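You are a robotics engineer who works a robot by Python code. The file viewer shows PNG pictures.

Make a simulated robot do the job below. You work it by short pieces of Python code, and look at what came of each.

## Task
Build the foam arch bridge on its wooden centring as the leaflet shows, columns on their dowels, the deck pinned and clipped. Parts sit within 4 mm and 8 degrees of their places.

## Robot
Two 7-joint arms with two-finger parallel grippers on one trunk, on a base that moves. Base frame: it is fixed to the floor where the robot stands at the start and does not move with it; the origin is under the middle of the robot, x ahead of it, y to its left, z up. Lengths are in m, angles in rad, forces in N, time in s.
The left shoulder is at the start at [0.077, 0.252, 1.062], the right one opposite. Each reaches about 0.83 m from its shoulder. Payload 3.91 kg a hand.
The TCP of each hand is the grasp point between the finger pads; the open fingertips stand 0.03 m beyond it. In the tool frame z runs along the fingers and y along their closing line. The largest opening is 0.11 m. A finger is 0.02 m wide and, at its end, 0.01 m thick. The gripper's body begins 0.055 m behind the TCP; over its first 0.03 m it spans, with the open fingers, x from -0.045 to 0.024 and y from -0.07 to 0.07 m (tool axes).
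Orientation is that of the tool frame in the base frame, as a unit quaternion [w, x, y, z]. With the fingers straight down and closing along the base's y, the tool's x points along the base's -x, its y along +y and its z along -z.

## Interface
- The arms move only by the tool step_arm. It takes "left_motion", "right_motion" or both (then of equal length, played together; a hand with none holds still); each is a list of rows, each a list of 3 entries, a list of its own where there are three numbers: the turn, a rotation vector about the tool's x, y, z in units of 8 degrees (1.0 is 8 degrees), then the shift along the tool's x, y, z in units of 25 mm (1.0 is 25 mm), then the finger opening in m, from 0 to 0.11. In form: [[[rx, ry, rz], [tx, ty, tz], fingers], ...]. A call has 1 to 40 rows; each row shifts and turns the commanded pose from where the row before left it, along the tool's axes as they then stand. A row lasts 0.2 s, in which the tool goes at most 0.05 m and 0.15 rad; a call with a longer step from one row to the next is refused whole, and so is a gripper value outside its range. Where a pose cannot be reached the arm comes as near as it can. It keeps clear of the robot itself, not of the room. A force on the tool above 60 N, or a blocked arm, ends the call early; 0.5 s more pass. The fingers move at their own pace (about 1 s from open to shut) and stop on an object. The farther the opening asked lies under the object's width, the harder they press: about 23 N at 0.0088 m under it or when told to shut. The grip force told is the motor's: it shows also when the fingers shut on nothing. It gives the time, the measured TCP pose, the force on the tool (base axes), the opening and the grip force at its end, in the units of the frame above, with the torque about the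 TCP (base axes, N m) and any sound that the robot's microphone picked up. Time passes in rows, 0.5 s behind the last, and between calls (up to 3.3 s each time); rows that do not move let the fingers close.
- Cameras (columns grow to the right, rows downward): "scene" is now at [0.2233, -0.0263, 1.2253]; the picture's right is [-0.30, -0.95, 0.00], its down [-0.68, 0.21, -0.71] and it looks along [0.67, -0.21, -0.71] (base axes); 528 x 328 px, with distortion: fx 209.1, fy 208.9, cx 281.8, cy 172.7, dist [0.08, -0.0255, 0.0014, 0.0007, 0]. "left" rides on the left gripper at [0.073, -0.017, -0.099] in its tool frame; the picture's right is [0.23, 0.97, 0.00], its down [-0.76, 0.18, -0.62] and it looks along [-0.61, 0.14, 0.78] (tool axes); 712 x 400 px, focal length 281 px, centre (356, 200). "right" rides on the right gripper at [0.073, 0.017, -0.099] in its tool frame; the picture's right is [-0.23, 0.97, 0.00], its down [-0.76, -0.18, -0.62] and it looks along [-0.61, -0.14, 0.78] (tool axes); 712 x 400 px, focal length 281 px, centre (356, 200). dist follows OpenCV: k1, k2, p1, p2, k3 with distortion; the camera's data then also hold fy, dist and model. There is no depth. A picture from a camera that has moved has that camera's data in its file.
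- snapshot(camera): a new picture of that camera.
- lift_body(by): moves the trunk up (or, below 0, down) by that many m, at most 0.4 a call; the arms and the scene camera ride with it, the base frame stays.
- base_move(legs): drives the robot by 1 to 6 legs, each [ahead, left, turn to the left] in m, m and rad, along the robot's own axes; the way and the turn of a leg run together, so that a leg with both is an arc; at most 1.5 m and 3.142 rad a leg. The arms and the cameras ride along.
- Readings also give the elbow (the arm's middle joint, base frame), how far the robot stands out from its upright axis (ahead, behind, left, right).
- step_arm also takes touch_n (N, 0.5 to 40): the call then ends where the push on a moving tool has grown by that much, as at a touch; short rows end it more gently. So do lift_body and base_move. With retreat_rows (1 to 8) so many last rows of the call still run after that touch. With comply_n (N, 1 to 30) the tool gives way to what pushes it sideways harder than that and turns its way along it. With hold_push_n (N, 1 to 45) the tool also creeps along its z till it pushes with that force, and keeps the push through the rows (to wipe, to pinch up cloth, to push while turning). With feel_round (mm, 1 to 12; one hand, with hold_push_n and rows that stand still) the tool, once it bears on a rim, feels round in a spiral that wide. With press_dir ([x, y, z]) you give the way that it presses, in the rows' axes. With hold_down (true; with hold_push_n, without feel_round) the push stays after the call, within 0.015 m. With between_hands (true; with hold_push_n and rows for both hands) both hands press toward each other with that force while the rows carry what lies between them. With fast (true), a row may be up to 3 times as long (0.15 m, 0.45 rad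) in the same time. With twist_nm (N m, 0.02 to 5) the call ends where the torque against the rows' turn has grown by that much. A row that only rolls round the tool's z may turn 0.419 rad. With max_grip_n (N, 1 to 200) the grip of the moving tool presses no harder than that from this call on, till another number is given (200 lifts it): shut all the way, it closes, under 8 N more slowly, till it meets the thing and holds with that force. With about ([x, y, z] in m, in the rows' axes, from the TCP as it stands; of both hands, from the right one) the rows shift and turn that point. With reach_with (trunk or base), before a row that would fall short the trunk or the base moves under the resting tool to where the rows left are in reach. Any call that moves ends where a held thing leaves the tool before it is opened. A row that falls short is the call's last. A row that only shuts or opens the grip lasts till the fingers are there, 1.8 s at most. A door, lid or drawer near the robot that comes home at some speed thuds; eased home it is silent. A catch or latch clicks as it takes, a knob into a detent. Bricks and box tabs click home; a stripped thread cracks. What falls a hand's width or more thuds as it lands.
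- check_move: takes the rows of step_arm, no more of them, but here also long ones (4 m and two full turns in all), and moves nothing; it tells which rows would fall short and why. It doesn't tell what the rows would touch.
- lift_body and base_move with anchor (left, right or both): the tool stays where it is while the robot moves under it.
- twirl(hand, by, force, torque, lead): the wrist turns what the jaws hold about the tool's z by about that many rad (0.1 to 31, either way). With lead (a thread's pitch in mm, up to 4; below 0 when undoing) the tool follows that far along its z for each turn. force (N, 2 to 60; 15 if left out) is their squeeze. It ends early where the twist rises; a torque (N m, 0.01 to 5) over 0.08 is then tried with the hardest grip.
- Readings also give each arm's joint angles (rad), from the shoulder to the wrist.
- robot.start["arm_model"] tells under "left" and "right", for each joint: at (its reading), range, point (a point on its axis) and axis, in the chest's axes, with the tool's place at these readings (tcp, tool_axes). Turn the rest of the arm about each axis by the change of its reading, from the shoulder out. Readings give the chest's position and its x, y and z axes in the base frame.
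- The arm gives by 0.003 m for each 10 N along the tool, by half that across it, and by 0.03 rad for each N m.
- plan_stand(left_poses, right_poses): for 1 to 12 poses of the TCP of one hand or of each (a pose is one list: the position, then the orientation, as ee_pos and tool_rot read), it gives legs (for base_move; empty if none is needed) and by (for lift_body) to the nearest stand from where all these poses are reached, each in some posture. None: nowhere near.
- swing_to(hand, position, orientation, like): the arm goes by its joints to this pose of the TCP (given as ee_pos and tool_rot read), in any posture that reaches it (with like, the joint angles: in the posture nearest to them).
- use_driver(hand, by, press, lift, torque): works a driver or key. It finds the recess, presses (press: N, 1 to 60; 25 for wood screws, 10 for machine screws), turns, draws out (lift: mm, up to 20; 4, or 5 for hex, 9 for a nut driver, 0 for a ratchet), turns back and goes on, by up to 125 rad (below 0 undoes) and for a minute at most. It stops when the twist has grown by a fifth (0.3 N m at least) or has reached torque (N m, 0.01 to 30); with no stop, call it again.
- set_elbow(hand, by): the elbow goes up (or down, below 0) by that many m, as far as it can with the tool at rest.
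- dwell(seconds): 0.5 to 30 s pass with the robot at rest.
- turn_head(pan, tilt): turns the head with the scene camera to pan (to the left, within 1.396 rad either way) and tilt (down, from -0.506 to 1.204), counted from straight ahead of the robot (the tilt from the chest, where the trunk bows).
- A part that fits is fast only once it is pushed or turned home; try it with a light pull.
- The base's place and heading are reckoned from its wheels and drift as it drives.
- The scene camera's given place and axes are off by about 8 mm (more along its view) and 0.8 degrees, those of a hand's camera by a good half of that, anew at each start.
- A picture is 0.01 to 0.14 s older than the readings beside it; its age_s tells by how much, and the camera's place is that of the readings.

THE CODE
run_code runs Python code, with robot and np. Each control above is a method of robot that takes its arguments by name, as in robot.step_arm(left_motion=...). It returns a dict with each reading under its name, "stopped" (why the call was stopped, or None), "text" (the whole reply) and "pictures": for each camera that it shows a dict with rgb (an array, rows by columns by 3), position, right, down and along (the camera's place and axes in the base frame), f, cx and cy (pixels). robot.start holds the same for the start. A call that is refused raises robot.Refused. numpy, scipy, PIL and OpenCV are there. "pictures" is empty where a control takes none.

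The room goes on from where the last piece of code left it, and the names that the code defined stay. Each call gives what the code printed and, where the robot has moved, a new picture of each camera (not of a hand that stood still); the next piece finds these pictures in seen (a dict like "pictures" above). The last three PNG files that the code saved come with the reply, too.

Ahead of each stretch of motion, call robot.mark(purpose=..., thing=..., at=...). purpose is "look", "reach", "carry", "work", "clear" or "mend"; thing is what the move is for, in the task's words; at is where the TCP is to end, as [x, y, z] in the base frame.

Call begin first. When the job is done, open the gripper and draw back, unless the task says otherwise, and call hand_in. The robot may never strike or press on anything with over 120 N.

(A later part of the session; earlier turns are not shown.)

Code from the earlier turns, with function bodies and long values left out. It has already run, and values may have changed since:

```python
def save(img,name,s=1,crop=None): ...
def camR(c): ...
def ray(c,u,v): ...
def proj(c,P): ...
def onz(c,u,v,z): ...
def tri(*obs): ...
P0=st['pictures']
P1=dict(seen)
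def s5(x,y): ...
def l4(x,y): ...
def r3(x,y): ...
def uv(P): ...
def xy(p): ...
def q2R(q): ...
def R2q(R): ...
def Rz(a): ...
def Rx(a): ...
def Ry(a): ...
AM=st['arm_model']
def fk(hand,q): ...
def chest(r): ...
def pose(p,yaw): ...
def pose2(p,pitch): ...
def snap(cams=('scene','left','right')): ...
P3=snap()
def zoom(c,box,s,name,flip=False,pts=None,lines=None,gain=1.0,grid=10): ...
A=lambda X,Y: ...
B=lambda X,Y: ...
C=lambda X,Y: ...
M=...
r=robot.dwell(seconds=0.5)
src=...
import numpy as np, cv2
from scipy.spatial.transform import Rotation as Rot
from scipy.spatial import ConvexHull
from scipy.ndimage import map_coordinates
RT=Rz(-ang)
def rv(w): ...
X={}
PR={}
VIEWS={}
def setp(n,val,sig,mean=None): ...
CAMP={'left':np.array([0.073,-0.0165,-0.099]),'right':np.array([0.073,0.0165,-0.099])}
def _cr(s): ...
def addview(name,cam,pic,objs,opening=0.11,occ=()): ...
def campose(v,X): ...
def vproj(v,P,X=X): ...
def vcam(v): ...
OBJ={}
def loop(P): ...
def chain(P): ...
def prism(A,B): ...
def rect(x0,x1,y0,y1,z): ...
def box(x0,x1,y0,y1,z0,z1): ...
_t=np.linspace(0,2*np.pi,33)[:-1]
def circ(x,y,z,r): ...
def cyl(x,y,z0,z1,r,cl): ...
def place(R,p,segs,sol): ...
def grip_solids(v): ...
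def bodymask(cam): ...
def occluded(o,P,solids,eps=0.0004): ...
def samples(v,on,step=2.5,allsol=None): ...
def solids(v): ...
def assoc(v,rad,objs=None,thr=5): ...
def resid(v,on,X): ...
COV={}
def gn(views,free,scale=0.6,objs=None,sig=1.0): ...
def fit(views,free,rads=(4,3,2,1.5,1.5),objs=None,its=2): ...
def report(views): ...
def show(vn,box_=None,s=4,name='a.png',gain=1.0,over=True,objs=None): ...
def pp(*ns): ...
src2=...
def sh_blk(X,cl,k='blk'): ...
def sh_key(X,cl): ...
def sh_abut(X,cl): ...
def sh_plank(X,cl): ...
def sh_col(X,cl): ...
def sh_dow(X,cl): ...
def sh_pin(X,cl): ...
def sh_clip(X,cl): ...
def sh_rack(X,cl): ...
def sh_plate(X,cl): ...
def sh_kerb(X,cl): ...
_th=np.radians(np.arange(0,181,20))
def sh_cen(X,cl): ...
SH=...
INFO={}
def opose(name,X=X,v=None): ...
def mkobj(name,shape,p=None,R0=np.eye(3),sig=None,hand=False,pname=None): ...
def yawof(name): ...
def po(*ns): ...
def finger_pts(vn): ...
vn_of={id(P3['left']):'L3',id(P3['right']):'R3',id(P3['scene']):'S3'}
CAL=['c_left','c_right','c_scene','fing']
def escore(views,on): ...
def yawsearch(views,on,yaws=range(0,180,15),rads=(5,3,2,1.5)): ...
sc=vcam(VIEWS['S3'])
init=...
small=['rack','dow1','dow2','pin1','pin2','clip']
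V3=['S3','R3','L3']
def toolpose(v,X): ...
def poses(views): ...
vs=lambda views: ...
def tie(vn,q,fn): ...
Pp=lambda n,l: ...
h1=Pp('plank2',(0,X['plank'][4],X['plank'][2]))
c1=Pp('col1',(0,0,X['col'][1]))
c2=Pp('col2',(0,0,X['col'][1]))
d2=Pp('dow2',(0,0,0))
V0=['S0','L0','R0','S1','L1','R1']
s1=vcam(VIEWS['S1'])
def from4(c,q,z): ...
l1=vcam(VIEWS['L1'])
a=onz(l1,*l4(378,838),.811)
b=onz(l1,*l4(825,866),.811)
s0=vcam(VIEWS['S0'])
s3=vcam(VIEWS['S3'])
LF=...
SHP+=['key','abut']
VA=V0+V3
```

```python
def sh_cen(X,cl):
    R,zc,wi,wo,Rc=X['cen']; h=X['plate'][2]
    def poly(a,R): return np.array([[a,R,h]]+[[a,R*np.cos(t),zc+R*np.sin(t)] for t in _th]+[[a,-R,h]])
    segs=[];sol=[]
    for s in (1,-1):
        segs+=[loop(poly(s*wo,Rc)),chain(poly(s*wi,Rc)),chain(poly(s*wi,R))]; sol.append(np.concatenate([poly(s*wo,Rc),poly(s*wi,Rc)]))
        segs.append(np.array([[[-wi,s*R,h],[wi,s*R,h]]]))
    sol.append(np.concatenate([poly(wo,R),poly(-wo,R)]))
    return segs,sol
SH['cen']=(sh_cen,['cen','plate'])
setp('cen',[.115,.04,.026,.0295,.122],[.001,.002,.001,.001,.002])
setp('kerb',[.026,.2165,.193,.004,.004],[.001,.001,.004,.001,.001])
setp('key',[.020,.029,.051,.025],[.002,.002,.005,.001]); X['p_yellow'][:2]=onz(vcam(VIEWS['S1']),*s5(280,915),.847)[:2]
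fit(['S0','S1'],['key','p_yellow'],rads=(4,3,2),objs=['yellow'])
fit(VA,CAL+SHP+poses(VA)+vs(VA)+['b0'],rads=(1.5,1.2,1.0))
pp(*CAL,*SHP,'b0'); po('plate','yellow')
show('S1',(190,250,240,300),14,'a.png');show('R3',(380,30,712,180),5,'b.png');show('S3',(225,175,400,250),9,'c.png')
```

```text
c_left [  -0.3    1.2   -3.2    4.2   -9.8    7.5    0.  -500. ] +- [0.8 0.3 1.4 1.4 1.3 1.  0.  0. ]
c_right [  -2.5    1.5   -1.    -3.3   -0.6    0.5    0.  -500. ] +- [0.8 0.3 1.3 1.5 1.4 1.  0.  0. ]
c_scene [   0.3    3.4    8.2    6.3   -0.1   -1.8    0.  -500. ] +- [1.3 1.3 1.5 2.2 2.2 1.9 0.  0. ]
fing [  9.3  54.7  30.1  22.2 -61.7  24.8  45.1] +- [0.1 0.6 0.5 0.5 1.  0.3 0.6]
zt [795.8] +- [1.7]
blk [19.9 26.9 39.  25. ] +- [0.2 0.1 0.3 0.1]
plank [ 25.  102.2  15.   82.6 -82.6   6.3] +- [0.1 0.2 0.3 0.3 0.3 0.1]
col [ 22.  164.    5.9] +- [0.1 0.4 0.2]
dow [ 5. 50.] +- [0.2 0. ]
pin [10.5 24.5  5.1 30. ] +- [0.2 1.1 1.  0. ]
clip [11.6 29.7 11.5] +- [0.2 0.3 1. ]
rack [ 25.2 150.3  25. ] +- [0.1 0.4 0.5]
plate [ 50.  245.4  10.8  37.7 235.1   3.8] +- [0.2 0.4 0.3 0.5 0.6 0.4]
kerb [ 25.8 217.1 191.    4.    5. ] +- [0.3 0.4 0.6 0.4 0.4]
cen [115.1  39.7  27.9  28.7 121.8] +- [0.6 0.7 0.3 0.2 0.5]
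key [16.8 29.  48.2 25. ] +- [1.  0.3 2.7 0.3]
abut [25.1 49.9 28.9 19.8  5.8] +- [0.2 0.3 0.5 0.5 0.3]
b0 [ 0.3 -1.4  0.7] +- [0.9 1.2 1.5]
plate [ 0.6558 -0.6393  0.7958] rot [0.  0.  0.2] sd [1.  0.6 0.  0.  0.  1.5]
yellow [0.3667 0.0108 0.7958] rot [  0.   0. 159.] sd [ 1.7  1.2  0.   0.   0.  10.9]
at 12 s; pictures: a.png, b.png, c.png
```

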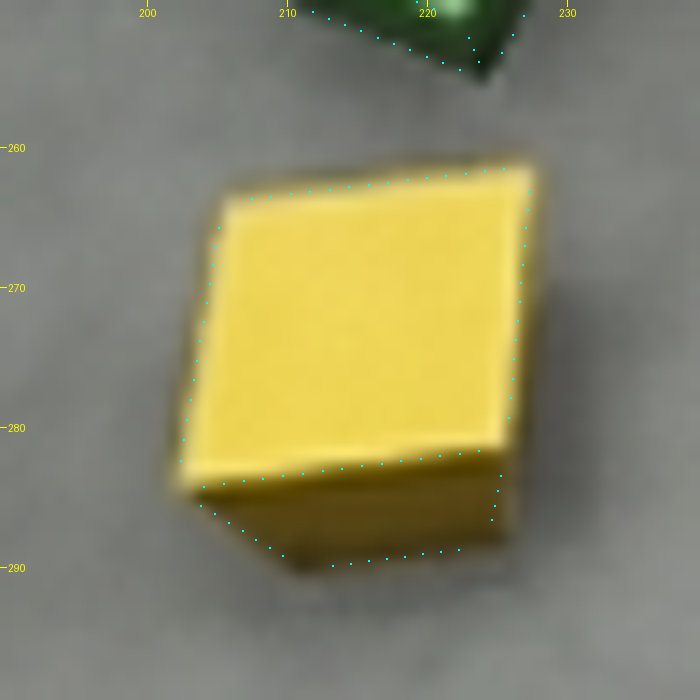

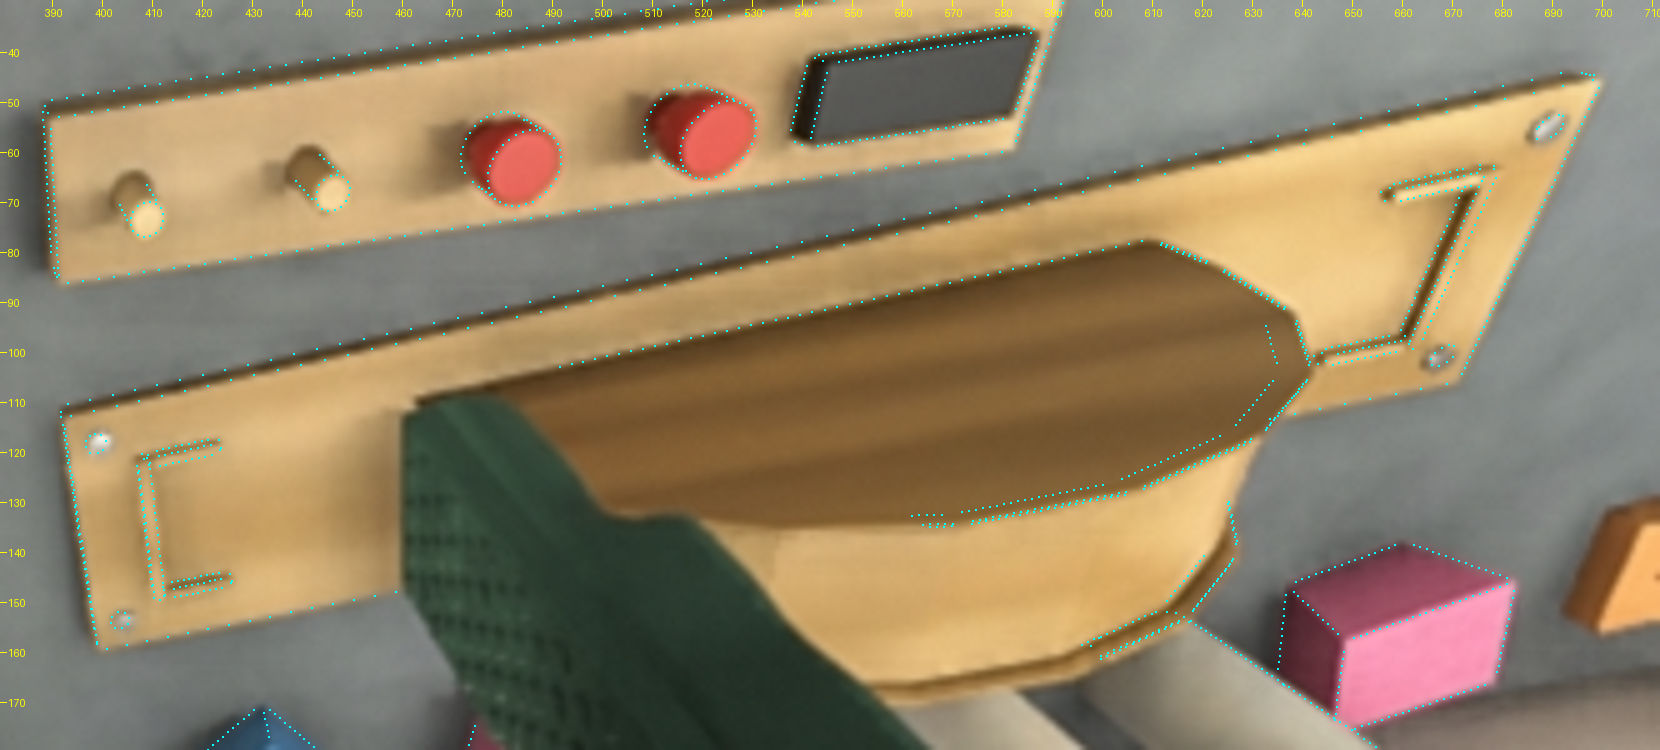

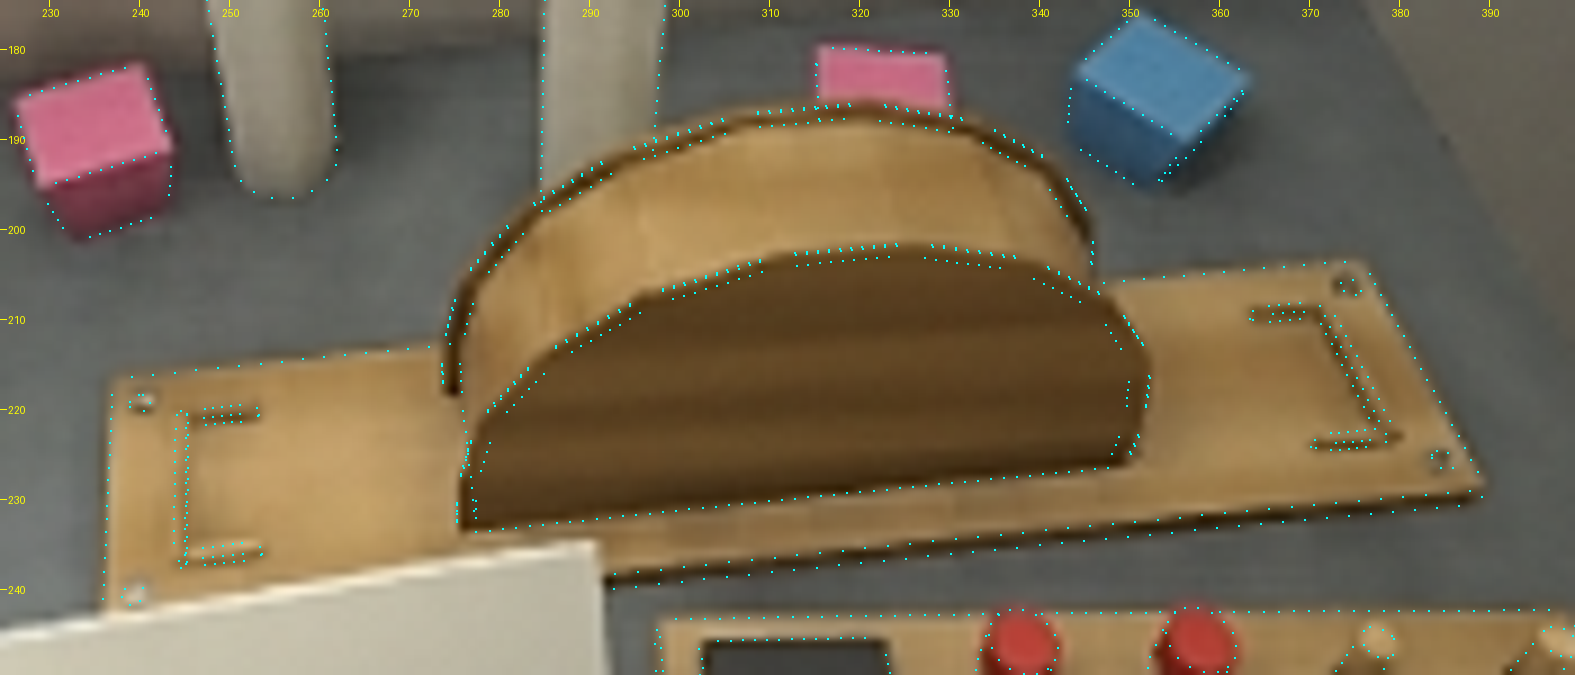

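```python
setp('cen',[.115,.0397,.026,.029,.122],[.001,.001,.0005,.0005,.001]); setp('key',[.020,.029,.051,.025],[.001,.001,.003,.001])
src3=r'''
ST={'r':r}
def upd(r): ST['r']=r; return r
def cur(h):
    r=ST['r']; return RT@q2R(r[h+'_tool_rot']),RT@np.array(r[h+'_ee_pos'])
def chestT(r=None):
    p,R=chest(r or ST['r']); U,_,Vt=np.linalg.svd(R); return RT@U@Vt,RT@p
_AX={h:np.array([np.array(a)/np.linalg.norm(a) for a in AM[h]['axis']]) for h in AM}
def fk(hand,q):
    m=AM[hand]; R=np.eye(3); t=np.zeros(3); pts=[]; axs=[]
    for i in range(7):
        p=np.array(m['point'][i]); a=_AX[hand][i]
        pts.append(R@p+t); axs.append(R@a); Ri=rv(a*(q[i]-m['at'][i])); t=R@(p-Ri@p)+t; R=R@Ri
    return R@np.array(m['tcp'])+t, R@np.array(m['tool_axes']).T, np.array(pts), np.array(axs)
def rlog(R): return Rot.from_matrix(R).as_rotvec()
def swivel(h,pts,cR):
    S,E,W=pts[1],pts[3],pts[5]; a=(W-S)/np.linalg.norm(W-S); e=E-S; e=e-a*(a@e)
    up=cR.T@[0,0,1.]; up=up-a*(a@up); up/=np.linalg.norm(up); out=np.cross(up,a)*(1 if h=='left' else -1)
    return np.arctan2(e@up,e@out)
def ik(h,R,p,q0,ch=None,sw=None,its=60):
    cR,cp=ch or chestT(); Rg=cR.T@R; pg=cR.T@(p-cp); q=np.array(q0,float); lim=np.array(AM[h]['range'])
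    for k in range(its):
        pt,Rt,pts,ax=fk(h,q); e=np.r_[pg-pt,.3*rlog(Rg@Rt.T)]
        J=np.vstack([np.cross(ax,pt-pts).T,.3*ax.T])
        if sw is not None:
            s0=swivel(h,pts,cR); js=np.zeros(7)
            for i in range(3):
                q2=q.copy(); q2[i]+=1e-4; js[i]=(swivel(h,fk(h,q2)[2],cR)-s0)/1e-4
            J=np.vstack([J,.05*js]); e=np.r_[e,.05*((sw-s0+np.pi)%(2*np.pi)-np.pi)]
        if np.linalg.norm(e)<2e-4: break
        dq=J.T@np.linalg.solve(J@J.T+1e-4*np.eye(len(e)),e)
        sat=((q<=lim[:,0]+1e-6)&(dq<0))|((q>=lim[:,1]-1e-6)&(dq>0))
        if sat.any(): J[:,sat]=0; dq=J.T@np.linalg.solve(J@J.T+1e-4*np.eye(len(e)),e)
        dq*=min(1,.3/np.abs(dq).max()); q=np.clip(q+dq,lim[:,0],lim[:,1])
    return q,np.linalg.norm(e[:6])
def margin(h,q): lim=np.array(AM[h]['range']); return np.minimum(q-lim[:,0],lim[:,1]-q)
def surf(x0,x1,y0,y1,z0,z1,d=.008):
    g=[np.linspace(a,b,max(2,int(abs(b-a)/d)+1)) for a,b in ((x0,x1),(y0,y1),(z0,z1))]; G=np.stack(np.meshgrid(*[np.arange(len(a)) for a in g],indexing='ij'),-1).reshape(-1,3)
    k=((G==0)|(G==np.array([len(a)-1 for a in g]))).any(1); G=G[k]; return np.stack([g[i][G[:,i]] for i in range(3)],1)
def hand_pts(h,op):
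    c=CAMP[h]; o=op/2; d={}
    d['fing']=np.concatenate([surf(-.01,.01,s*o,s*(o+.01),.008,.03,.005) for s in (1,-1)]+[surf(-.011,.011,s*o,s*(o+.017),-.055,.008) for s in (1,-1)])
    d['body']=np.concatenate([surf(-.045,.024,-.072,.072,-.115,-.055),surf(-.04,.04,-.04,.04,-.23,-.115,.012)])
    d['cam']=surf(c[0]-.03,c[0]+.03,c[1]-.026,c[1]+.026,c[2]-.045,c[2]+.015)
    return d
WALL=0.855
def scene_solids(skip=()):
    v=VIEWS['S3']; out=[]
    for n in OBJ:
        if n in skip or (n in INFO and (INFO[n]['hand'] or INFO[n].get('gone'))): continue
        for S in OBJ[n][0](X,v)[1]: out.append((n,ConvexHull(S).equations))
    out.append(('wall',np.array([[-1,0,0,WALL]]))); out.append(('table',np.array([[0,0,1,-X['zt'][0]],[-1,0,0,.262],[0,-1,0,-.945]])))
    out.append(('device',ConvexHull(box(.25,.47,.115,.42,.8,1.03)[1]).equations)); out.append(('rods',ConvexHull(box(.66,.74,.25,.6,.8,1.06)[1]).equations))
    return out
def clear(P,sols,rad=0):
    best=(9,None)
    for n,E in sols:
        d=((P@E[:,:3].T+E[:,3]).max(1)-rad).min()
        if d<best[0]: best=(d,n)
    return round(float(best[0]),4),best[1]
def arm_pts(h,q,ch=None):
    cR,cp=ch or chestT(); pts=fk(h,q)[2]@cR.T+cp; t=np.linspace(0,1,14)[:,None]
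    return np.concatenate([pts[1]+(pts[3]-pts[1])*t,pts[3]+(pts[5]-pts[3])*t])
def clearance(h,R,p,op,q=None,skip=(),ch=None,sols=None,held=None):
    sols=sols or scene_solids(skip); o={k:clear(P@R.T+p,sols) for k,P in hand_pts(h,op).items()}
    if held is not None: o['held']=clear(held@R.T+p,sols)
    if q is not None: o['arm']=clear(arm_pts(h,q,ch),sols,.06)
    return o
def G(s,alpha=0):
    # tool axes in the object frame; camera on the s*y side; alpha>0 leans the hand toward +y
    return Rx(-np.radians(alpha))@np.array([[0,s,0],[s,0,0],[0,0,-1.]])
def bridge(): return opose('plate')
def blk_goal(side,k):
    # side +1 left, -1 right; k=0..4; z radial
    Rb,pb=bridge(); th=np.radians(80-20*k)*side; R=Rx(-th); r=X['cen'][0]*np.cos(np.radians(10))
    return Rb@R,pb+Rb@(np.array([0,0,X['cen'][1]])+R@[0,0,r])
'''
open('fitlib3.py','w').write(src3); exec(src3)
v=VIEWS['S3']; R,p=cur('left'); q=np.array(r['left_joint angles']); cR,cp=chestT(); pts=fk('left',q)[2]@cR.T+cp
hp=hand_pts('left',.11); L=[vproj(v,pts[[3,5,6]])]
o=campose(v,X)[1]
for t in (.55,.7,.85,1):
    c=pts[3]+(pts[5]-pts[3])*t; a=(pts[5]-pts[3]); a/=np.linalg.norm(a); e1=np.cross(a,[0,0,1]); e1/=np.linalg.norm(e1); e2=np.cross(a,e1)
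    L.append(vproj(v,c+.06*(np.cos(_t)[:,None]*e1+np.sin(_t)[:,None]*e2)))
for bx in ((-.045,.024,-.072,.072,-.115,-.055),(.043,.103,-.043,.01,-.144,-.084)):
    L+= [vproj(v,s@R.T+p) for s in box(*bx)[0]]
zoom(P3['scene'],(0,0,200,140),7,'a.png',lines=L,gain=1.3)
print([np.degrees(swivel(h,fk(h,r[h+'_joint angles'])[2],cR)) for h in ('left','right')],cp,pts[1])
print(onz(vcam(VIEWS['L3']),503,148,.796),onz(vcam(VIEWS['L3']),250,99,.796),onz(vcam(VIEWS['R3']),381,219,.796))
```

```text
[np.float64(-24.085698968637384), np.float64(-15.29679313941915)] [ 0.1761 -0.4896  1.2589] [ 0.1939 -0.2374  1.2561]
[0.8654 0.1055 0.796 ] [ 0.8803 -0.3886  0.796 ] [ 0.8703 -0.9483  0.796 ]
at 12 s; pictures: a.png
```

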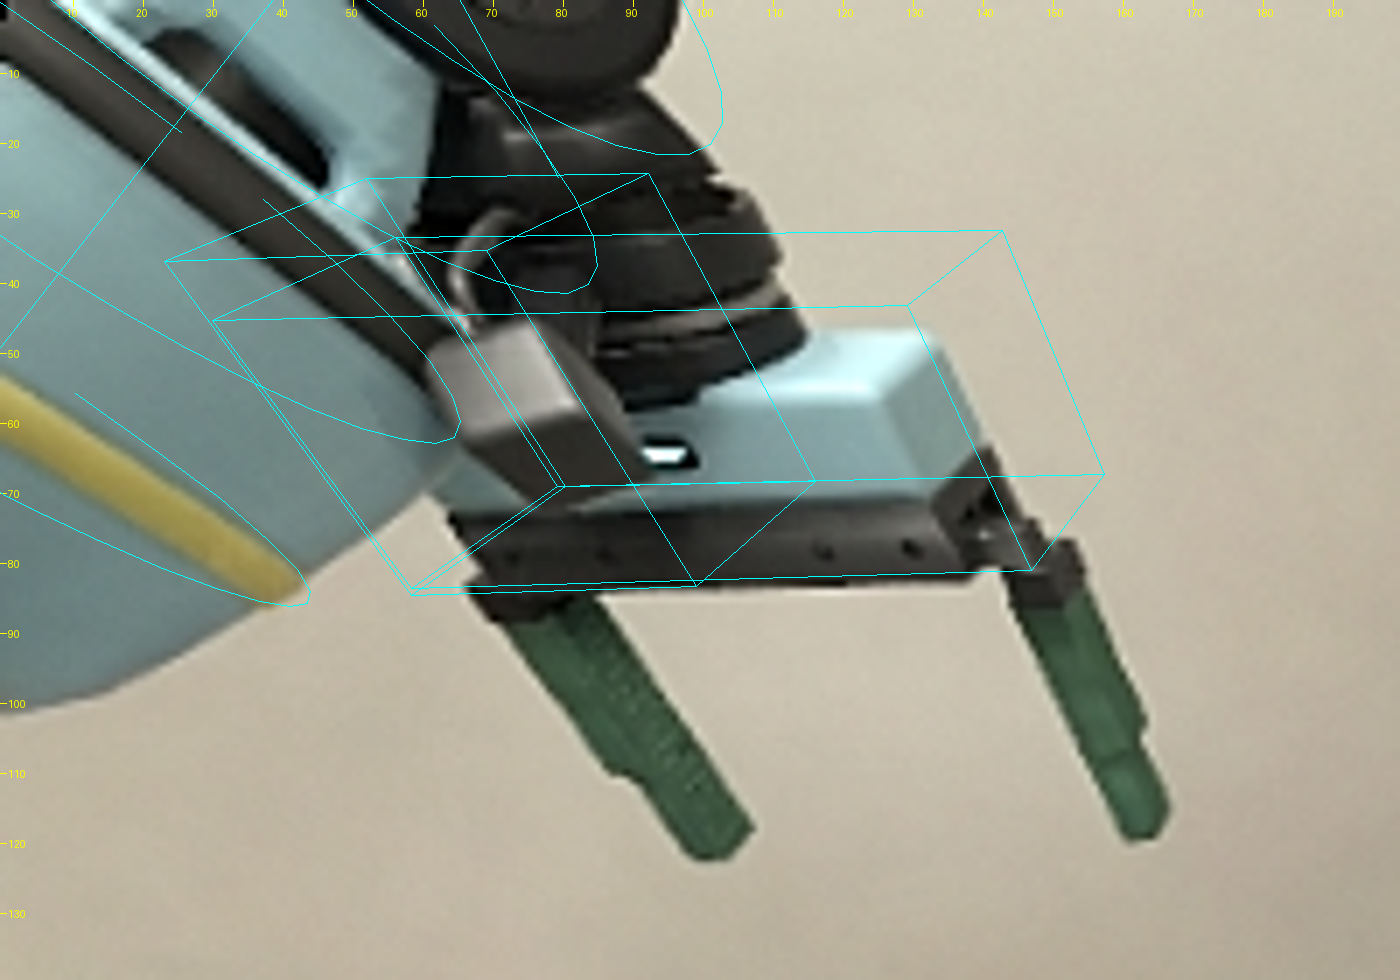

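```python
def hand_pts(h,op):
    c=CAMP[h]; o=op/2; d={}
    d['fing']=np.concatenate([surf(-.01,.01,s*o,s*(o+.01),.008,.03,.005) for s in (1,-1)]+[surf(-.011,.011,s*o,s*(o+.017),-.055,.008) for s in (1,-1)])
    w=max(.064,o+.02)
    d['body']=np.concatenate([surf(-.045,.024,-w,w,-.085,-.055),surf(-.045,.024,-.064,.064,-.105,-.085),surf(-.04,.04,-.04,.04,-.23,-.105,.012)])
    d['cam']=surf(c[0]-.025,c[0]+.024,c[1]-.02,c[1]+.02,c[2]-.035,c[2]+.01)
    return d
WALL=0.866
def chest_at(z,ub=.188,vb=-.488):
    t=(1.259-z)/(1.259-1.073); pitch=np.radians(8.2+24.1*t); return Rz(np.radians(.45))@Ry(pitch),np.array([ub-.012+.073*t,vb-.001,z])
Q0={h:np.array(r[h+'_joint angles']) for h in ('left','right')}
rng=np.random.default_rng(0)
def seeds(h):
    b=Q0[h].copy(); out=[]
    sg=1 if h=='left' else -1
    for q5,q6 in ((1.3,-1.3),(-1.3,1.3)):
        for q7 in (-2,0,2): out.append(np.array([1.3,.7,-1.2,1.0,q5,q6,q7]))
    return out
def options(h,R,p,ch=None,sws=(0,30,60),branch=None):
    res=[]
    for sw in sws:
        got=[]
        for q0 in seeds(h):
            if branch is not None and np.sign(q0[5])!=branch: continue
            q,e=ik(h,R,p,q0,ch,np.radians(sw),its=40)
            if e<1e-3 and not any(np.abs(q-g).max()<.1 for g in got): got.append(q); res.append((sw,q))
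    return res
sols=scene_solids()
def summary(tag,h,R,p,op,skip=(),ch=None,sws=(0,30,60)):
    s=[x for x in sols if x[0] not in skip]; o=clearance(h,R,p,op,sols=s)
    op_=options(h,R,p,ch,sws,branch=-1 if h=='left' else 1)
    print(tag,h,' '.join('%s %d %s'%(k,a*1000,b) for k,(a,b) in o.items()),'|',' ; '.join('sw%d arm%d q4=%.2f q5=%.1f q6=%.1f q7=%.1f'%(sw,1000*clear(arm_pts(h,q,ch),s,.06)[0],q[3],q[4],q[5],q[6]) for sw,q in op_))
import time; t0=time.time()
Rb,pb=bridge()
for side,h in ((1,'left'),(-1,'right')):
    for s in (1,-1):
        summary('abut s%d'%s,h,Rb@G(s),pb+Rb@[0,side*.17,.048],.06)
        for k,al in ((0,30),(1,20),(2,10),(3,0)):
            R,p=blk_goal(side,k); Rt=R@G(s,-side*al); summary('blk%d s%d'%(k,s),h,Rt,p+R@[0,0,.014]-Rt@[0,0,.03],.06)
print(time.time()-t0)
```

```text
abut s1 left fing 7 plate body 19 cen cam 98 blueM | sw0 arm6 q4=1.20 q5=1.3 q6=-1.2 q7=-0.4 ; sw30 arm27 q4=1.20 q5=1.7 q6=-0.9 q7=-0.4 ; sw60 arm31 q4=1.20 q5=2.2 q6=-0.7 q7=-0.6
blk0 s1 left fing 2 cen body 71 pinkC cam 31 blueM | sw0 arm-14 q4=1.34 q5=2.1 q6=-0.6 q7=-1.2 ; sw30 arm18 q4=1.35 q5=2.9 q6=-0.4 q7=-1.6
blk1 s1 left fing 3 cen body 69 col2 cam 93 blueM | sw0 arm25 q4=1.44 q5=1.8 q6=-0.7 q7=-0.7 ; sw30 arm42 q4=1.44 q5=2.4 q6=-0.4 q7=-1.1
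blk2 s1 left fing 5 cen body 56 col2 cam 120 leaf | sw0 arm57 q4=1.42 q5=1.6 q6=-0.9 q7=-0.5 ; sw30 arm65 q4=1.42 q5=2.1 q6=-0.6 q7=-0.6
blk3 s1 left fing 7 cen body 67 col2 cam 97 leaf | sw0 arm69 q4=1.28 q5=1.6 q6=-1.1 q7=-0.4 ; sw30 arm99 q4=1.28 q5=2.1 q6=-0.8 q7=-0.5 ; sw60 arm99 q4=1.28 q5=2.8 q6=-0.6 q7=-0.9
abut s-1 left fing 7 plate body 37 cen cam 1 cen | sw0 arm6 q4=1.20 q5=1.3 q6=-1.2 q7=2.7 ; sw30 arm27 q4=1.20 q5=1.7 q6=-0.9 q7=2.7 ; sw60 arm31 q4=1.20 q5=2.2 q6=-0.7 q7=2.6
blk0 s-1 left fing 2 cen body 62 blueM cam 99 col1 | sw0 arm-14 q4=1.34 q5=-1.1 q6=0.6 q7=-1.2 ; sw0 arm-14 q4=1.34 q5=2.1 q6=-0.6 q7=2.0 ; sw30 arm20 q4=1.34 q5=-0.1 q6=0.4 q7=-1.8 ; sw30 arm18 q4=1.35 q5=2.9 q6=-0.4 q7=1.5 ; sw60 arm32 q4=1.34 q5=0.7 q6=0.5 q7=-2.3
blk1 s-1 left fing 3 cen body 72 col1 cam 82 col2 | sw0 arm25 q4=1.44 q5=1.8 q6=-0.7 q7=2.4 ; sw30 arm42 q4=1.44 q5=-0.7 q6=0.4 q7=-1.1 ; sw30 arm42 q4=1.44 q5=2.4 q6=-0.4 q7=2.1 ; sw60 arm50 q4=1.45 q5=0.4 q6=0.3 q7=-1.9
blk2 s-1 left fing 5 cen body 54 col2 cam 100 col2 | sw0 arm57 q4=1.42 q5=1.6 q6=-0.9 q7=2.7 ; sw30 arm65 q4=1.42 q5=2.1 q6=-0.6 q7=2.5
blk3 s-1 left fing 7 cen body 59 col2 cam 111 leaf | sw0 arm68 q4=1.28 q5=1.6 q6=-1.1 q7=2.8 ; sw30 arm99 q4=1.28 q5=2.1 q6=-0.8 q7=2.7 ; sw60 arm99 q4=1.28 q5=2.8 q6=-0.6 q7=2.3
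abut s1 right fing 7 plate body 37 cen cam 1 cen | sw0 arm81 q4=1.48 q5=-1.9 q6=1.3 q7=-0.9 ; sw0 arm81 q4=1.48 q5=1.2 q6=-1.3 q7=2.2 ; sw30 arm81 q4=1.48 q5=-1.5 q6=0.9 q7=-0.8 ; sw30 arm81 q4=1.48 q5=1.6 q6=-0.9 q7=2.3 ; sw60 arm80 q4=1.48 q5=-1.3 q6=0.7 q7=-0.9 ; sw60 arm80 q4=1.47 q5=1.9 q6=-0.7 q7=2.3
blk0 s1 right fing 2 cen body 43 blueB cam 105 cen | sw0 arm87 q4=1.22 q5=-0.9 q6=1.1 q7=-1.7 ; sw30 arm87 q4=1.22 q5=-0.3 q6=0.9 q7=-2.0 ; sw60 arm86 q4=1.21 q5=0.2 q6=0.9 q7=-2.3
blk1 s1 right fing 3 cen body 83 dow1 cam 118 cen | sw0 arm149 q4=1.46 q5=-1.1 q6=1.1 q7=-1.4 ; sw30 arm149 q4=1.46 q5=-0.6 q6=0.8 q7=-1.7 ; sw30 arm149 q4=1.46 q5=2.6 q6=-0.8 q7=1.5
blk2 s1 right fing 5 cen body 87 cen cam 120 col2 | sw0 arm149 q4=1.62 q5=-1.3 q6=1.1 q7=-1.1 ; sw30 arm149 q4=1.62 q5=-0.8 q6=0.7 q7=-1.3 ; sw30 arm149 q4=1.62 q5=2.3 q6=-0.7 q7=1.9
blk3 s1 right fing 7 cen body 90 col2 cam 112 leaf | sw0 arm142 q4=1.70 q5=-1.5 q6=1.2 q7=-0.8 ; sw0 arm142 q4=1.70 q5=1.7 q6=-1.2 q7=2.4 ; sw30 arm142 q4=1.70 q5=-1.1 q6=0.8 q7=-0.9 ; sw30 arm142 q4=1.70 q5=2.1 q6=-0.8 q7=2.2
abut s-1 right fing 7 plate body 19 cen cam 82 dow2 | sw0 arm81 q4=1.48 q5=-1.9 q6=1.3 q7=2.2 ; sw30 arm81 q4=1.48 q5=-1.5 q6=0.9 q7=2.3 ; sw60 arm80 q4=1.48 q5=-1.3 q6=0.7 q7=2.3
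blk0 s-1 right fing 2 cen body 55 dow2 cam 53 plate | sw0 arm87 q4=1.22 q5=-0.9 q6=1.1 q7=1.4 ; sw30 arm87 q4=1.22 q5=-0.3 q6=0.9 q7=1.2 ; sw60 arm86 q4=1.21 q5=0.2 q6=0.9 q7=0.9
blk1 s-1 right fing 3 cen body 84 cen cam 89 dow2 | sw0 arm149 q4=1.46 q5=-1.1 q6=1.1 q7=1.8 ; sw30 arm149 q4=1.46 q5=-0.6 q6=0.8 q7=1.5
blk2 s-1 right fing 5 cen body 87 cen cam 132 cen | sw0 arm149 q4=1.62 q5=-1.3 q6=1.1 q7=2.1 ; sw30 arm149 q4=1.62 q5=-0.8 q6=0.7 q7=1.9
blk3 s-1 right fing 7 cen body 87 col2 cam 127 cen | sw0 arm142 q4=1.70 q5=-1.5 q6=1.2 q7=2.4 ; sw30 arm142 q4=1.70 q5=-1.1 q6=0.8 q7=2.2
11.197117567062378
at 12 s; pictures: none, as the robot has not moved
```

```python
s0,s1,s3=[vcam(VIEWS[n]) for n in ('S0','S1','S3')]; r3c=vcam(VIEWS['R3']); l3c=vcam(VIEWS['L3'])
print('sill',tri((s0,410.3,35),(s1,375,78),(s3,396.8,130)))
print('floor line',onz(s3,425,246,0),onz(s3,520,236.5,0),onz(r3c,340,111,0),onz(r3c,20,185,0),onz(r3c,200,142,0))
zoom(P3['right'],(0,80,420,260),4,'a.png',gain=1.5)
zoom(P3['scene'],(360,80,528,270),6,'b.png',gain=1.6)
zoom(P3['left'],(0,20,712,220),2,'c.png',gain=1.2,lines=[vproj(VIEWS['L3'],np.array([[u,-.7,.796],[u,.4,.796]])) for u in (.86,.88)])
```

```text
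sill (array([ 0.872 , -0.968 ,  0.9992]), [0.002, 0.0033, 0.0014])
floor line [ 0.8662 -1.5619  0.    ] [ 0.8733 -2.2488  0.    ] [ 0.8781 -1.0854  0.    ] [ 0.8919 -2.9619  0.    ] [ 0.8766 -1.8212  0.    ]
at 12 s; pictures: a.png, b.png, c.png
```

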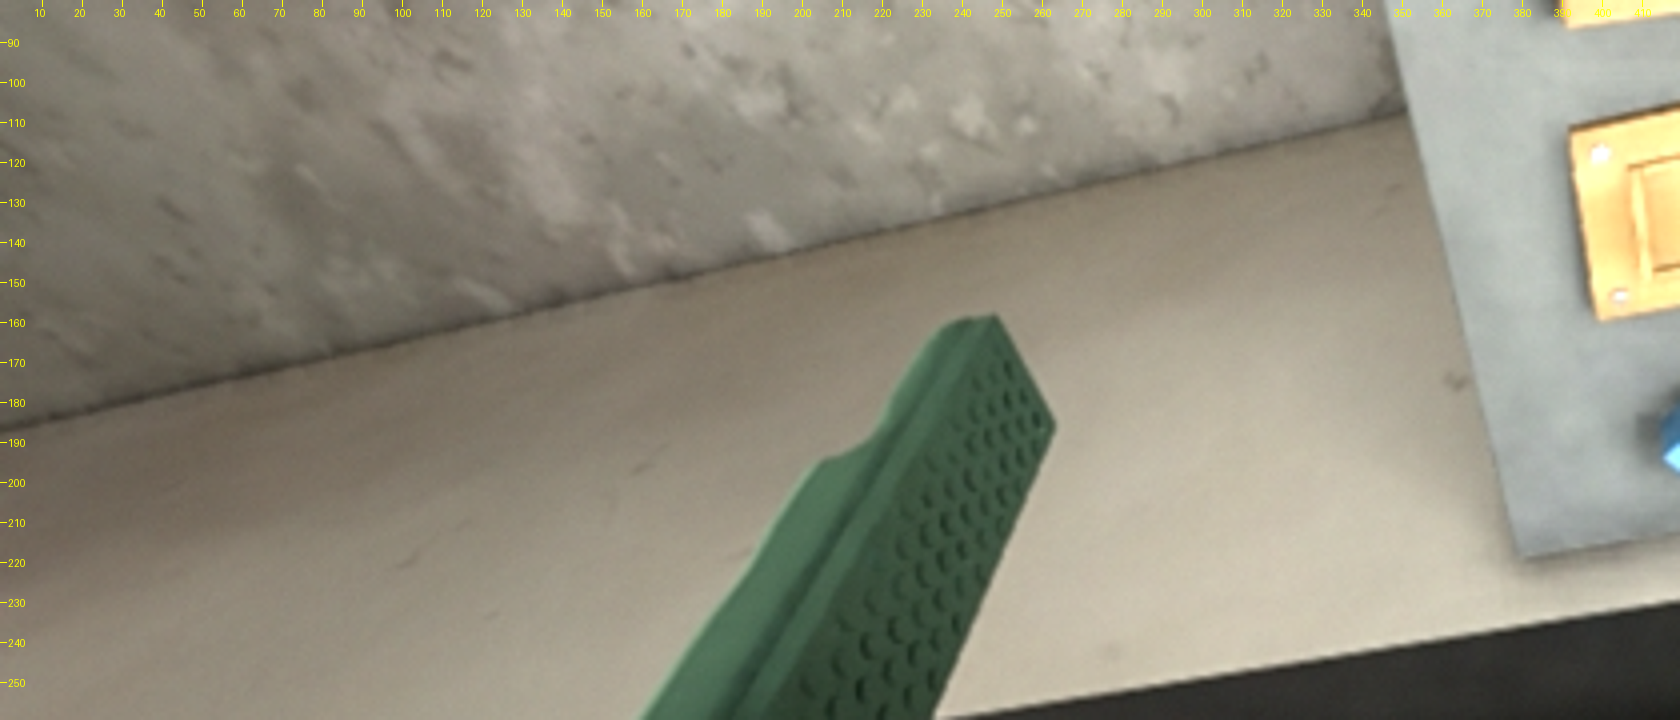

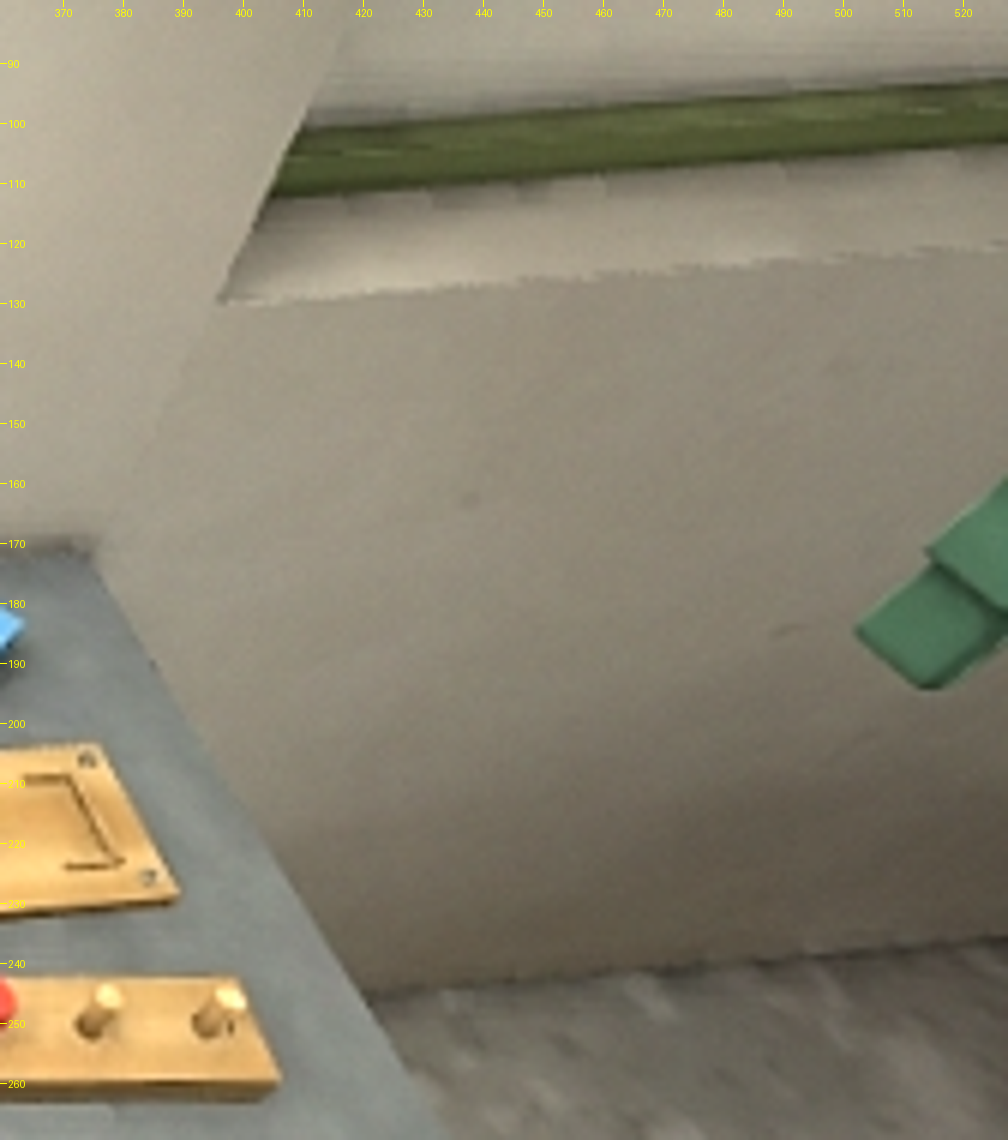

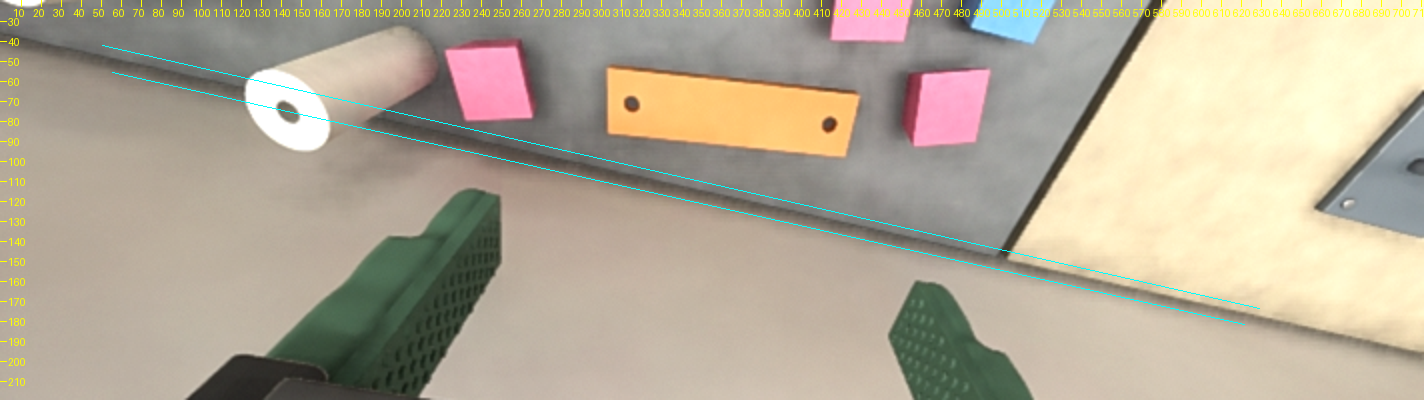

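```python
WALL=0.870
v=VIEWS['L3']; R,p=toolpose(v,X)
def ontoolx(q,x):
    o,d=ray(l3c,*q); o=R.T@(o-p); d=R.T@d; return o+d*(x-o[0])/d[0]
print([np.round(ontoolx(q,.022),4) for q in ((141,208.5),(558,271),(80,283),(604,342),(88,285))])
def hand_pts(h,op):
    c=CAMP[h]; o=op/2; d={}
    d['fing']=np.concatenate([surf(-.01,.01,s*o,s*(o+.01),.008,.03,.005) for s in (1,-1)]+[surf(-.011,.011,s*o,s*(o+.017),-.055,.008) for s in (1,-1)])
    w=max(.060,o+.017)
    d['body']=np.concatenate([surf(-.045,.024,-w,w,-.085,-.055),surf(-.045,.024,-.06,.06,-.105,-.085),surf(-.04,.04,-.04,.04,-.23,-.105,.012)])
    d['cam']=surf(c[0]-.025,c[0]+.024,c[1]-.02,c[1]+.02,c[2]-.035,c[2]+.01)
    return d
sols=scene_solids()
stands={'A':chest_at(1.259),'B':chest_at(1.259,.22,-.5),'C':chest_at(1.2,.22,-.5),'D':chest_at(1.16)}
def reachinfo(h,R,p,s,sws=(20,50)):
    out=''
    for k,ch in stands.items():
        o=options(h,R,p,ch,sws,branch=-1 if h=='left' else 1); o=[(sw,q) for sw,q in o if np.sign(q[5])==(-1 if h=='left' else 1)]
        out+=' %s:'%k+','.join('%d'%(1000*clear(arm_pts(h,q,ch),s,.06)[0]) for sw,q in o)+(('(q4 %.1f q7 %.1f)'%(o[0][1][3],o[0][1][6])) if o else '')
    return out
def pickinfo(n,h,cases,tipz=.014,op=.066,y=0):
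    Ro,po_=opose(n); s_=[x for x in sols if x[0]!=n]
    for s,al in cases:
        Rt=Ro@G(s,al); p=po_+Ro@[0,y,tipz]-Rt@[0,0,.03]; o=clearance(h,Rt,p,op,sols=s_)
        print(n,h,'s%d a%d'%(s,al),'cam',np.round(Rt[:2,0],1),'lean',np.round(-Rt[:2,2],2),' '.join('%s %d %s'%(k,a*1000,b) for k,(a,b) in o.items()),'|',reachinfo(h,Rt,p,s_))
t0=time.time()
pickinfo('greenL','left',[(1,0),(-1,0)],.008);pickinfo('greenR','right',[(1,0),(-1,0)],.008)
pickinfo('pinkA','left',[(1,35),(1,45),(-1,45)]);pickinfo('blueA','left',[(1,30),(-1,30)])
pickinfo('pinkB','left',[(1,0),(1,-15)]);pickinfo('blueM','left',[(1,0)]);pickinfo('pinkC','left',[(1,30),(1,45),(-1,45)])
print(time.time()-t0)
```

```text
[array([ 0.022 , -0.0541, -0.0536]), array([ 0.022 ,  0.0538, -0.0527]), array([ 0.022 , -0.0529, -0.0732]), array([ 0.022 ,  0.053 , -0.0723]), array([ 0.022 , -0.0515, -0.0734])]
greenL left s1 a0 cam [-0.7  0.7] lean [-0. -0.] fing 8 table body 18 leaf cam 76 yellow |  A:15(q4 1.9 q7 -0.2) B:15(q4 2.0 q7 -0.2) C:15,15(q4 2.2 q7 -0.2) D:15,15(q4 2.2 q7 -0.2)
greenL left s-1 a0 cam [ 0.7 -0.7] lean [-0. -0.] fing 8 table body 18 leaf cam 78 leaf |  A:15(q4 1.9 q7 2.9) B:15(q4 2.0 q7 2.9) C:15(q4 2.2 q7 2.9) D:15(q4 2.2 q7 2.9)
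greenR right s1 a0 cam [-0.7  0.7] lean [-0. -0.] fing 8 table body 50 leaf cam 38 leaf |  A:50(q4 2.3 q7 -0.3) B:50(q4 2.4 q7 -0.1) C: D:
greenR right s-1 a0 cam [ 0.7 -0.7] lean [-0. -0.] fing 8 table body 35 leaf cam 85 pin2 |  A:50(q4 2.3 q7 2.9) B: C: D:
pinkA left s1 a35 cam [-0.8 -0.2] lean [-0.55 -0.17] fing 8 table body 30 pinkB cam 24 blueA |  A:18,4(q4 1.4 q7 1.3) B:20,8(q4 1.5 q7 1.4) C:22,21(q4 1.7 q7 1.3) D:24(q4 1.8 q7 1.3)
pinkA left s1 a45 cam [-0.7 -0.2] lean [-0.68 -0.2 ] fing 1 blueA body 18 pinkB cam 14 plank1 |  A:9,1(q4 1.4 q7 1.7) B:10,4(q4 1.5 q7 1.7) C:17,17(q4 1.8 q7 1.6) D:12(q4 1.8 q7 1.6)
pinkA left s-1 a45 cam [0.7 0.2] lean [-0.68 -0.2 ] fing 1 blueA body 3 pinkB cam 93 pinkB |  A:9,1(q4 1.4 q7 -1.5) B:10,4(q4 1.5 q7 -1.5) C:17,17(q4 1.8 q7 -1.5) D:12(q4 1.8 q7 -1.6)
blueA left s1 a30 cam [-0.9 -0. ] lean [-0.5  -0.01] fing 9 table body 43 pinkB cam 39 greenL |  A:24,37(q4 1.6 q7 0.8) B:24,37(q4 1.7 q7 0.8) C:15(q4 1.9 q7 0.8) D:9(q4 1.9 q7 0.8)
blueA left s-1 a30 cam [0.9 0. ] lean [-0.5  -0.01] fing 9 table body 39 greenL cam 102 pinkA |  A:24,37(q4 1.6 q7 -2.3) B:24,37(q4 1.7 q7 -2.3) C:15(q4 1.9 q7 -2.3) D:9(q4 1.9 q7 -2.3)
pinkB left s1 a0 cam [-0.2  1. ] lean [-0. -0.] fing 14 table body 60 pinkA cam 94 pinkA |  A:23,46(q4 1.2 q7 -0.9) B:27,52(q4 1.4 q7 -0.8) C:19,44(q4 1.6 q7 -0.7) D:12,36(q4 1.6 q7 -0.7)
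pinkB left s1 a-15 cam [-0.2  0.9] lean [ 0.06 -0.25] fing 11 table body 45 blueM cam 102 pinkA |  A:26,47(q4 1.2 q7 -0.7) B:30,52(q4 1.4 q7 -0.6) C:25,54(q4 1.6 q7 -0.5) D:14,48(q4 1.6 q7 -0.6)
blueM left s1 a0 cam [-0.3  0.9] lean [-0. -0.] fing 14 table body 62 pinkC cam 94 pinkB |  A:25,39(q4 1.4 q7 -0.3) B:30,44(q4 1.6 q7 -0.2) C:24,48(q4 1.8 q7 -0.1) D:20,44(q4 1.8 q7 -0.2)
pinkC left s1 a30 cam [-0.2  0.8] lean [-0.13  0.48] fing 9 table body 4 wall cam 48 blueM |  A:16(q4 0.4 q7 -1.3) B:31,31(q4 0.8 q7 -1.1) C:20,31(q4 1.2 q7 -0.9) D:-2,26(q4 1.2 q7 -0.9)
pinkC left s1 a45 cam [-0.2  0.7] lean [-0.19  0.68] fing 6 table body 11 wall cam 14 plank2 |  A:-10(q4 0.3 q7 -1.7) B:14(q4 0.8 q7 -1.6) C:9(q4 1.2 q7 -1.3) D:-12(q4 1.2 q7 -1.2)
pinkC left s-1 a45 cam [ 0.2 -0.7] lean [-0.19  0.68] fing 6 table body 15 wall cam 30 wall |  A:-11,-10(q4 0.1 q7 1.4) B:14(q4 0.8 q7 1.6) C:9(q4 1.2 q7 1.8) D:-12(q4 1.2 q7 1.9)
27.97235655784607
at 12 s; pictures: none, as the robot has not moved
```

```python
pickinfo('pinkD','right',[(1,0),(1,20),(1,35),(-1,35),(1,-20)]);pickinfo('blueB','right',[(1,0),(1,20),(1,30),(-1,20)]);pickinfo('blueR','right',[(1,0),(-1,0),(1,-25),(-1,-25)])
pickinfo('yellow','left',[(1,0),(-1,0)],.025)
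pickinfo('plank1','left',[(1,0),(1,20)],.003);pickinfo('plank2','left',[(1,0),(1,20)],.003)
for s in (1,-1):
  for al in (30,45):
    R,p=blk_goal(-1,2); Rt=R@G(s,al); print('R2 by left',s,al,reachinfo('left',Rt,p+R@[0,0,.014]-Rt@[0,0,.03],sols))
for al in (30,45):
    R,p=blk_goal(1,0); Rt=R@G(1,-al); print('L0',al,reachinfo('left',Rt,p+R@[0,0,.014]-Rt@[0,0,.03],sols))
print('abut',reachinfo('left',Rb@G(1),pb+Rb@[0,.17,.048],sols))
```

```text
pinkD right s1 a0 cam [-0.2 -1. ] lean [-0. -0.] fing 14 table body 15 wall cam 51 cen |  A:22,22(q4 0.5 q7 2.1) B:22,22(q4 0.9 q7 2.3) C:22,22(q4 1.2 q7 2.5) D:22,22(q4 1.2 q7 2.4)
pinkD right s1 a20 cam [-0.2 -0.9] lean [-0.06 -0.34] fing 10 table body 21 wall cam 49 cen |  A:36,36(q4 0.7 q7 1.8) B:36,36(q4 1.0 q7 2.0) C:36,36(q4 1.3 q7 2.2) D:36,36(q4 1.2 q7 2.2)
pinkD right s1 a35 cam [-0.2 -0.8] lean [-0.11 -0.56] fing 8 table body 25 wall cam 16 blueB |  A:45,45(q4 0.5 q7 1.5) B:45,45(q4 0.9 q7 1.7) C:45,45(q4 1.2 q7 1.9) D:45,45(q4 1.2 q7 1.9)
pinkD right s-1 a35 cam [0.2 0.8] lean [-0.11 -0.56] fing 8 table body 18 blueB cam 44 wall |  A:45,45(q4 0.5 q7 -1.6) B:45,45(q4 0.9 q7 -1.5) C:45,45(q4 1.2 q7 -1.3) D:45,45(q4 1.2 q7 -1.3)
pinkD right s1 a-20 cam [-0.2 -0.9] lean [0.06 0.34] fing 10 table body -1 col2 cam 57 cen |  A: B:-3,-3(q4 0.6 q7 2.4) C:-3,-3(q4 1.0 q7 2.6) D:-3,-3(q4 1.0 q7 2.5)
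blueB right s1 a0 cam [-0.8 -0.6] lean [-0. -0.] fing 14 table body 11 wall cam 89 cen |  A:23,24(q4 0.5 q7 2.6) B:23,23(q4 0.9 q7 2.8) C:23,23(q4 1.2 q7 3.0) D:23,23(q4 1.1 q7 2.9)
blueB right s1 a20 cam [-0.7 -0.6] lean [-0.27 -0.21] fing 10 table body 36 wall cam 76 kerb |  A:83,83(q4 1.0 q7 2.7) B:83,83(q4 1.2 q7 2.9) C:83(q4 1.4 q7 2.9) D:83,83(q4 1.4 q7 3.0)
blueB right s1 a30 cam [-0.7 -0.5] lean [-0.4 -0.3] fing 9 table body 43 cen cam 52 kerb |  A:101,105(q4 1.1 q7 2.6) B:101,105(q4 1.3 q7 2.8) C:100,105(q4 1.5 q7 3.0) D:99,103(q4 1.5 q7 2.9)
blueB right s-1 a20 cam [0.7 0.6] lean [-0.27 -0.21] fing 10 table body 45 cen cam 21 wall |  A:83,83(q4 1.0 q7 -0.5) B:83,83(q4 1.2 q7 -0.3) C:83,83(q4 1.4 q7 -0.1) D:83,83(q4 1.4 q7 -0.2)
blueR right s1 a0 cam [-0.8  0.5] lean [-0. -0.] fing 14 table body 70 greenR cam 104 greenR |  A:115(q4 2.4 q7 -1.3) B:115(q4 2.4 q7 -1.2) C: D:
blueR right s-1 a0 cam [ 0.8 -0.5] lean [-0. -0.] fing 14 table body 70 greenR cam 77 dow2 |  A:115(q4 2.4 q7 1.9) B:115(q4 2.4 q7 2.0) C: D:
blueR right s1 a-25 cam [-0.8  0.5] lean [ 0.36 -0.22] fing 9 table body 43 dow1 cam 113 greenR |  A:95,94(q4 2.1 q7 -1.8) B:95,94(q4 2.2 q7 -1.7) C:95(q4 2.4 q7 -1.7) D:95(q4 2.4 q7 -1.7)
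blueR right s-1 a-25 cam [ 0.8 -0.5] lean [ 0.36 -0.22] fing 9 table body 55 rack cam 30 dow2 |  A:95,94(q4 2.1 q7 1.3) B:95,94(q4 2.2 q7 1.4) C:95(q4 2.4 q7 1.5) D:95(q4 2.4 q7 1.4)
yellow left s1 a0 cam [-0.4 -0.9] lean [-0. -0.] fing 18 greenL body 40 device cam 26 leaf |  A:15,25(q4 2.1 q7 1.6) B:24,27(q4 2.1 q7 1.5) C:26,28(q4 2.3 q7 1.5) D:18,27(q4 2.3 q7 1.5)
yellow left s-1 a0 cam [0.4 0.9] lean [-0. -0.] fing 18 greenL body 52 device cam 0 device |  A:15,25(q4 2.1 q7 -1.5) B:24,27(q4 2.1 q7 -1.6) C:26,28(q4 2.3 q7 -1.7) D:18,27(q4 2.3 q7 -1.6)
plank1 left s1 a0 cam [0. 1.] lean [-0. -0.] fing 3 table body 49 pinkB cam 83 pinkB |  A:4,0(q4 1.6 q7 -1.0) B:5,0(q4 1.7 q7 -0.9) C:9(q4 1.9 q7 -0.9) D:11(q4 1.9 q7 -0.9)
plank1 left s1 a20 cam [0.  0.9] lean [0.   0.34] fing 0 table body 35 blueA cam 45 blueA |  A:22,42(q4 1.4 q7 -1.5) B:24,39(q4 1.5 q7 -1.5) C:11(q4 1.7 q7 -1.4) D:4(q4 1.8 q7 -1.3)
plank2 left s1 a0 cam [-0.1  1. ] lean [-0. -0.] fing 3 table body 11 wall cam 79 wall |  A: B:16,16(q4 0.8 q7 -1.1) C:16,16(q4 1.1 q7 -0.9) D:1,16(q4 1.1 q7 -0.9)
plank2 left s1 a20 cam [-0.1  0.9] lean [-0.04  0.34] fing 0 table body 15 wall cam 42 pinkA |  A: B:26,26(q4 0.7 q7 -1.5) C:15,26(q4 1.1 q7 -1.3) D:-6,26(q4 1.1 q7 -1.2)
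R2 by left 1 30  A: B: C: D:
R2 by left 1 45  A: B: C: D:
R2 by left -1 30  A: B: C: D:
R2 by left -1 45  A: B: C: D:
<string>:34: RuntimeWarning: divide by zero encountered in scalar divide
L0 30  A:9(q4 1.3 q7 -1.5) B:17(q4 1.5 q7 -1.4) C:20(q4 1.7 q7 -1.1) D:8(q4 1.7 q7 -1.0)
L0 45  A:25,36(q4 1.4 q7 -0.8) B:33,43(q4 1.5 q7 -0.7) C:35,45(q4 1.7 q7 -0.4) D:24,39(q4 1.7 q7 -0.5)
abut  A:26,32(q4 1.2 q7 -0.4) B:35,39(q4 1.4 q7 -0.3) C:38,44(q4 1.6 q7 -0.2) D:15,41(q4 1.6 q7 -0.2)
at 12 s; pictures: none, as the robot has not moved
```

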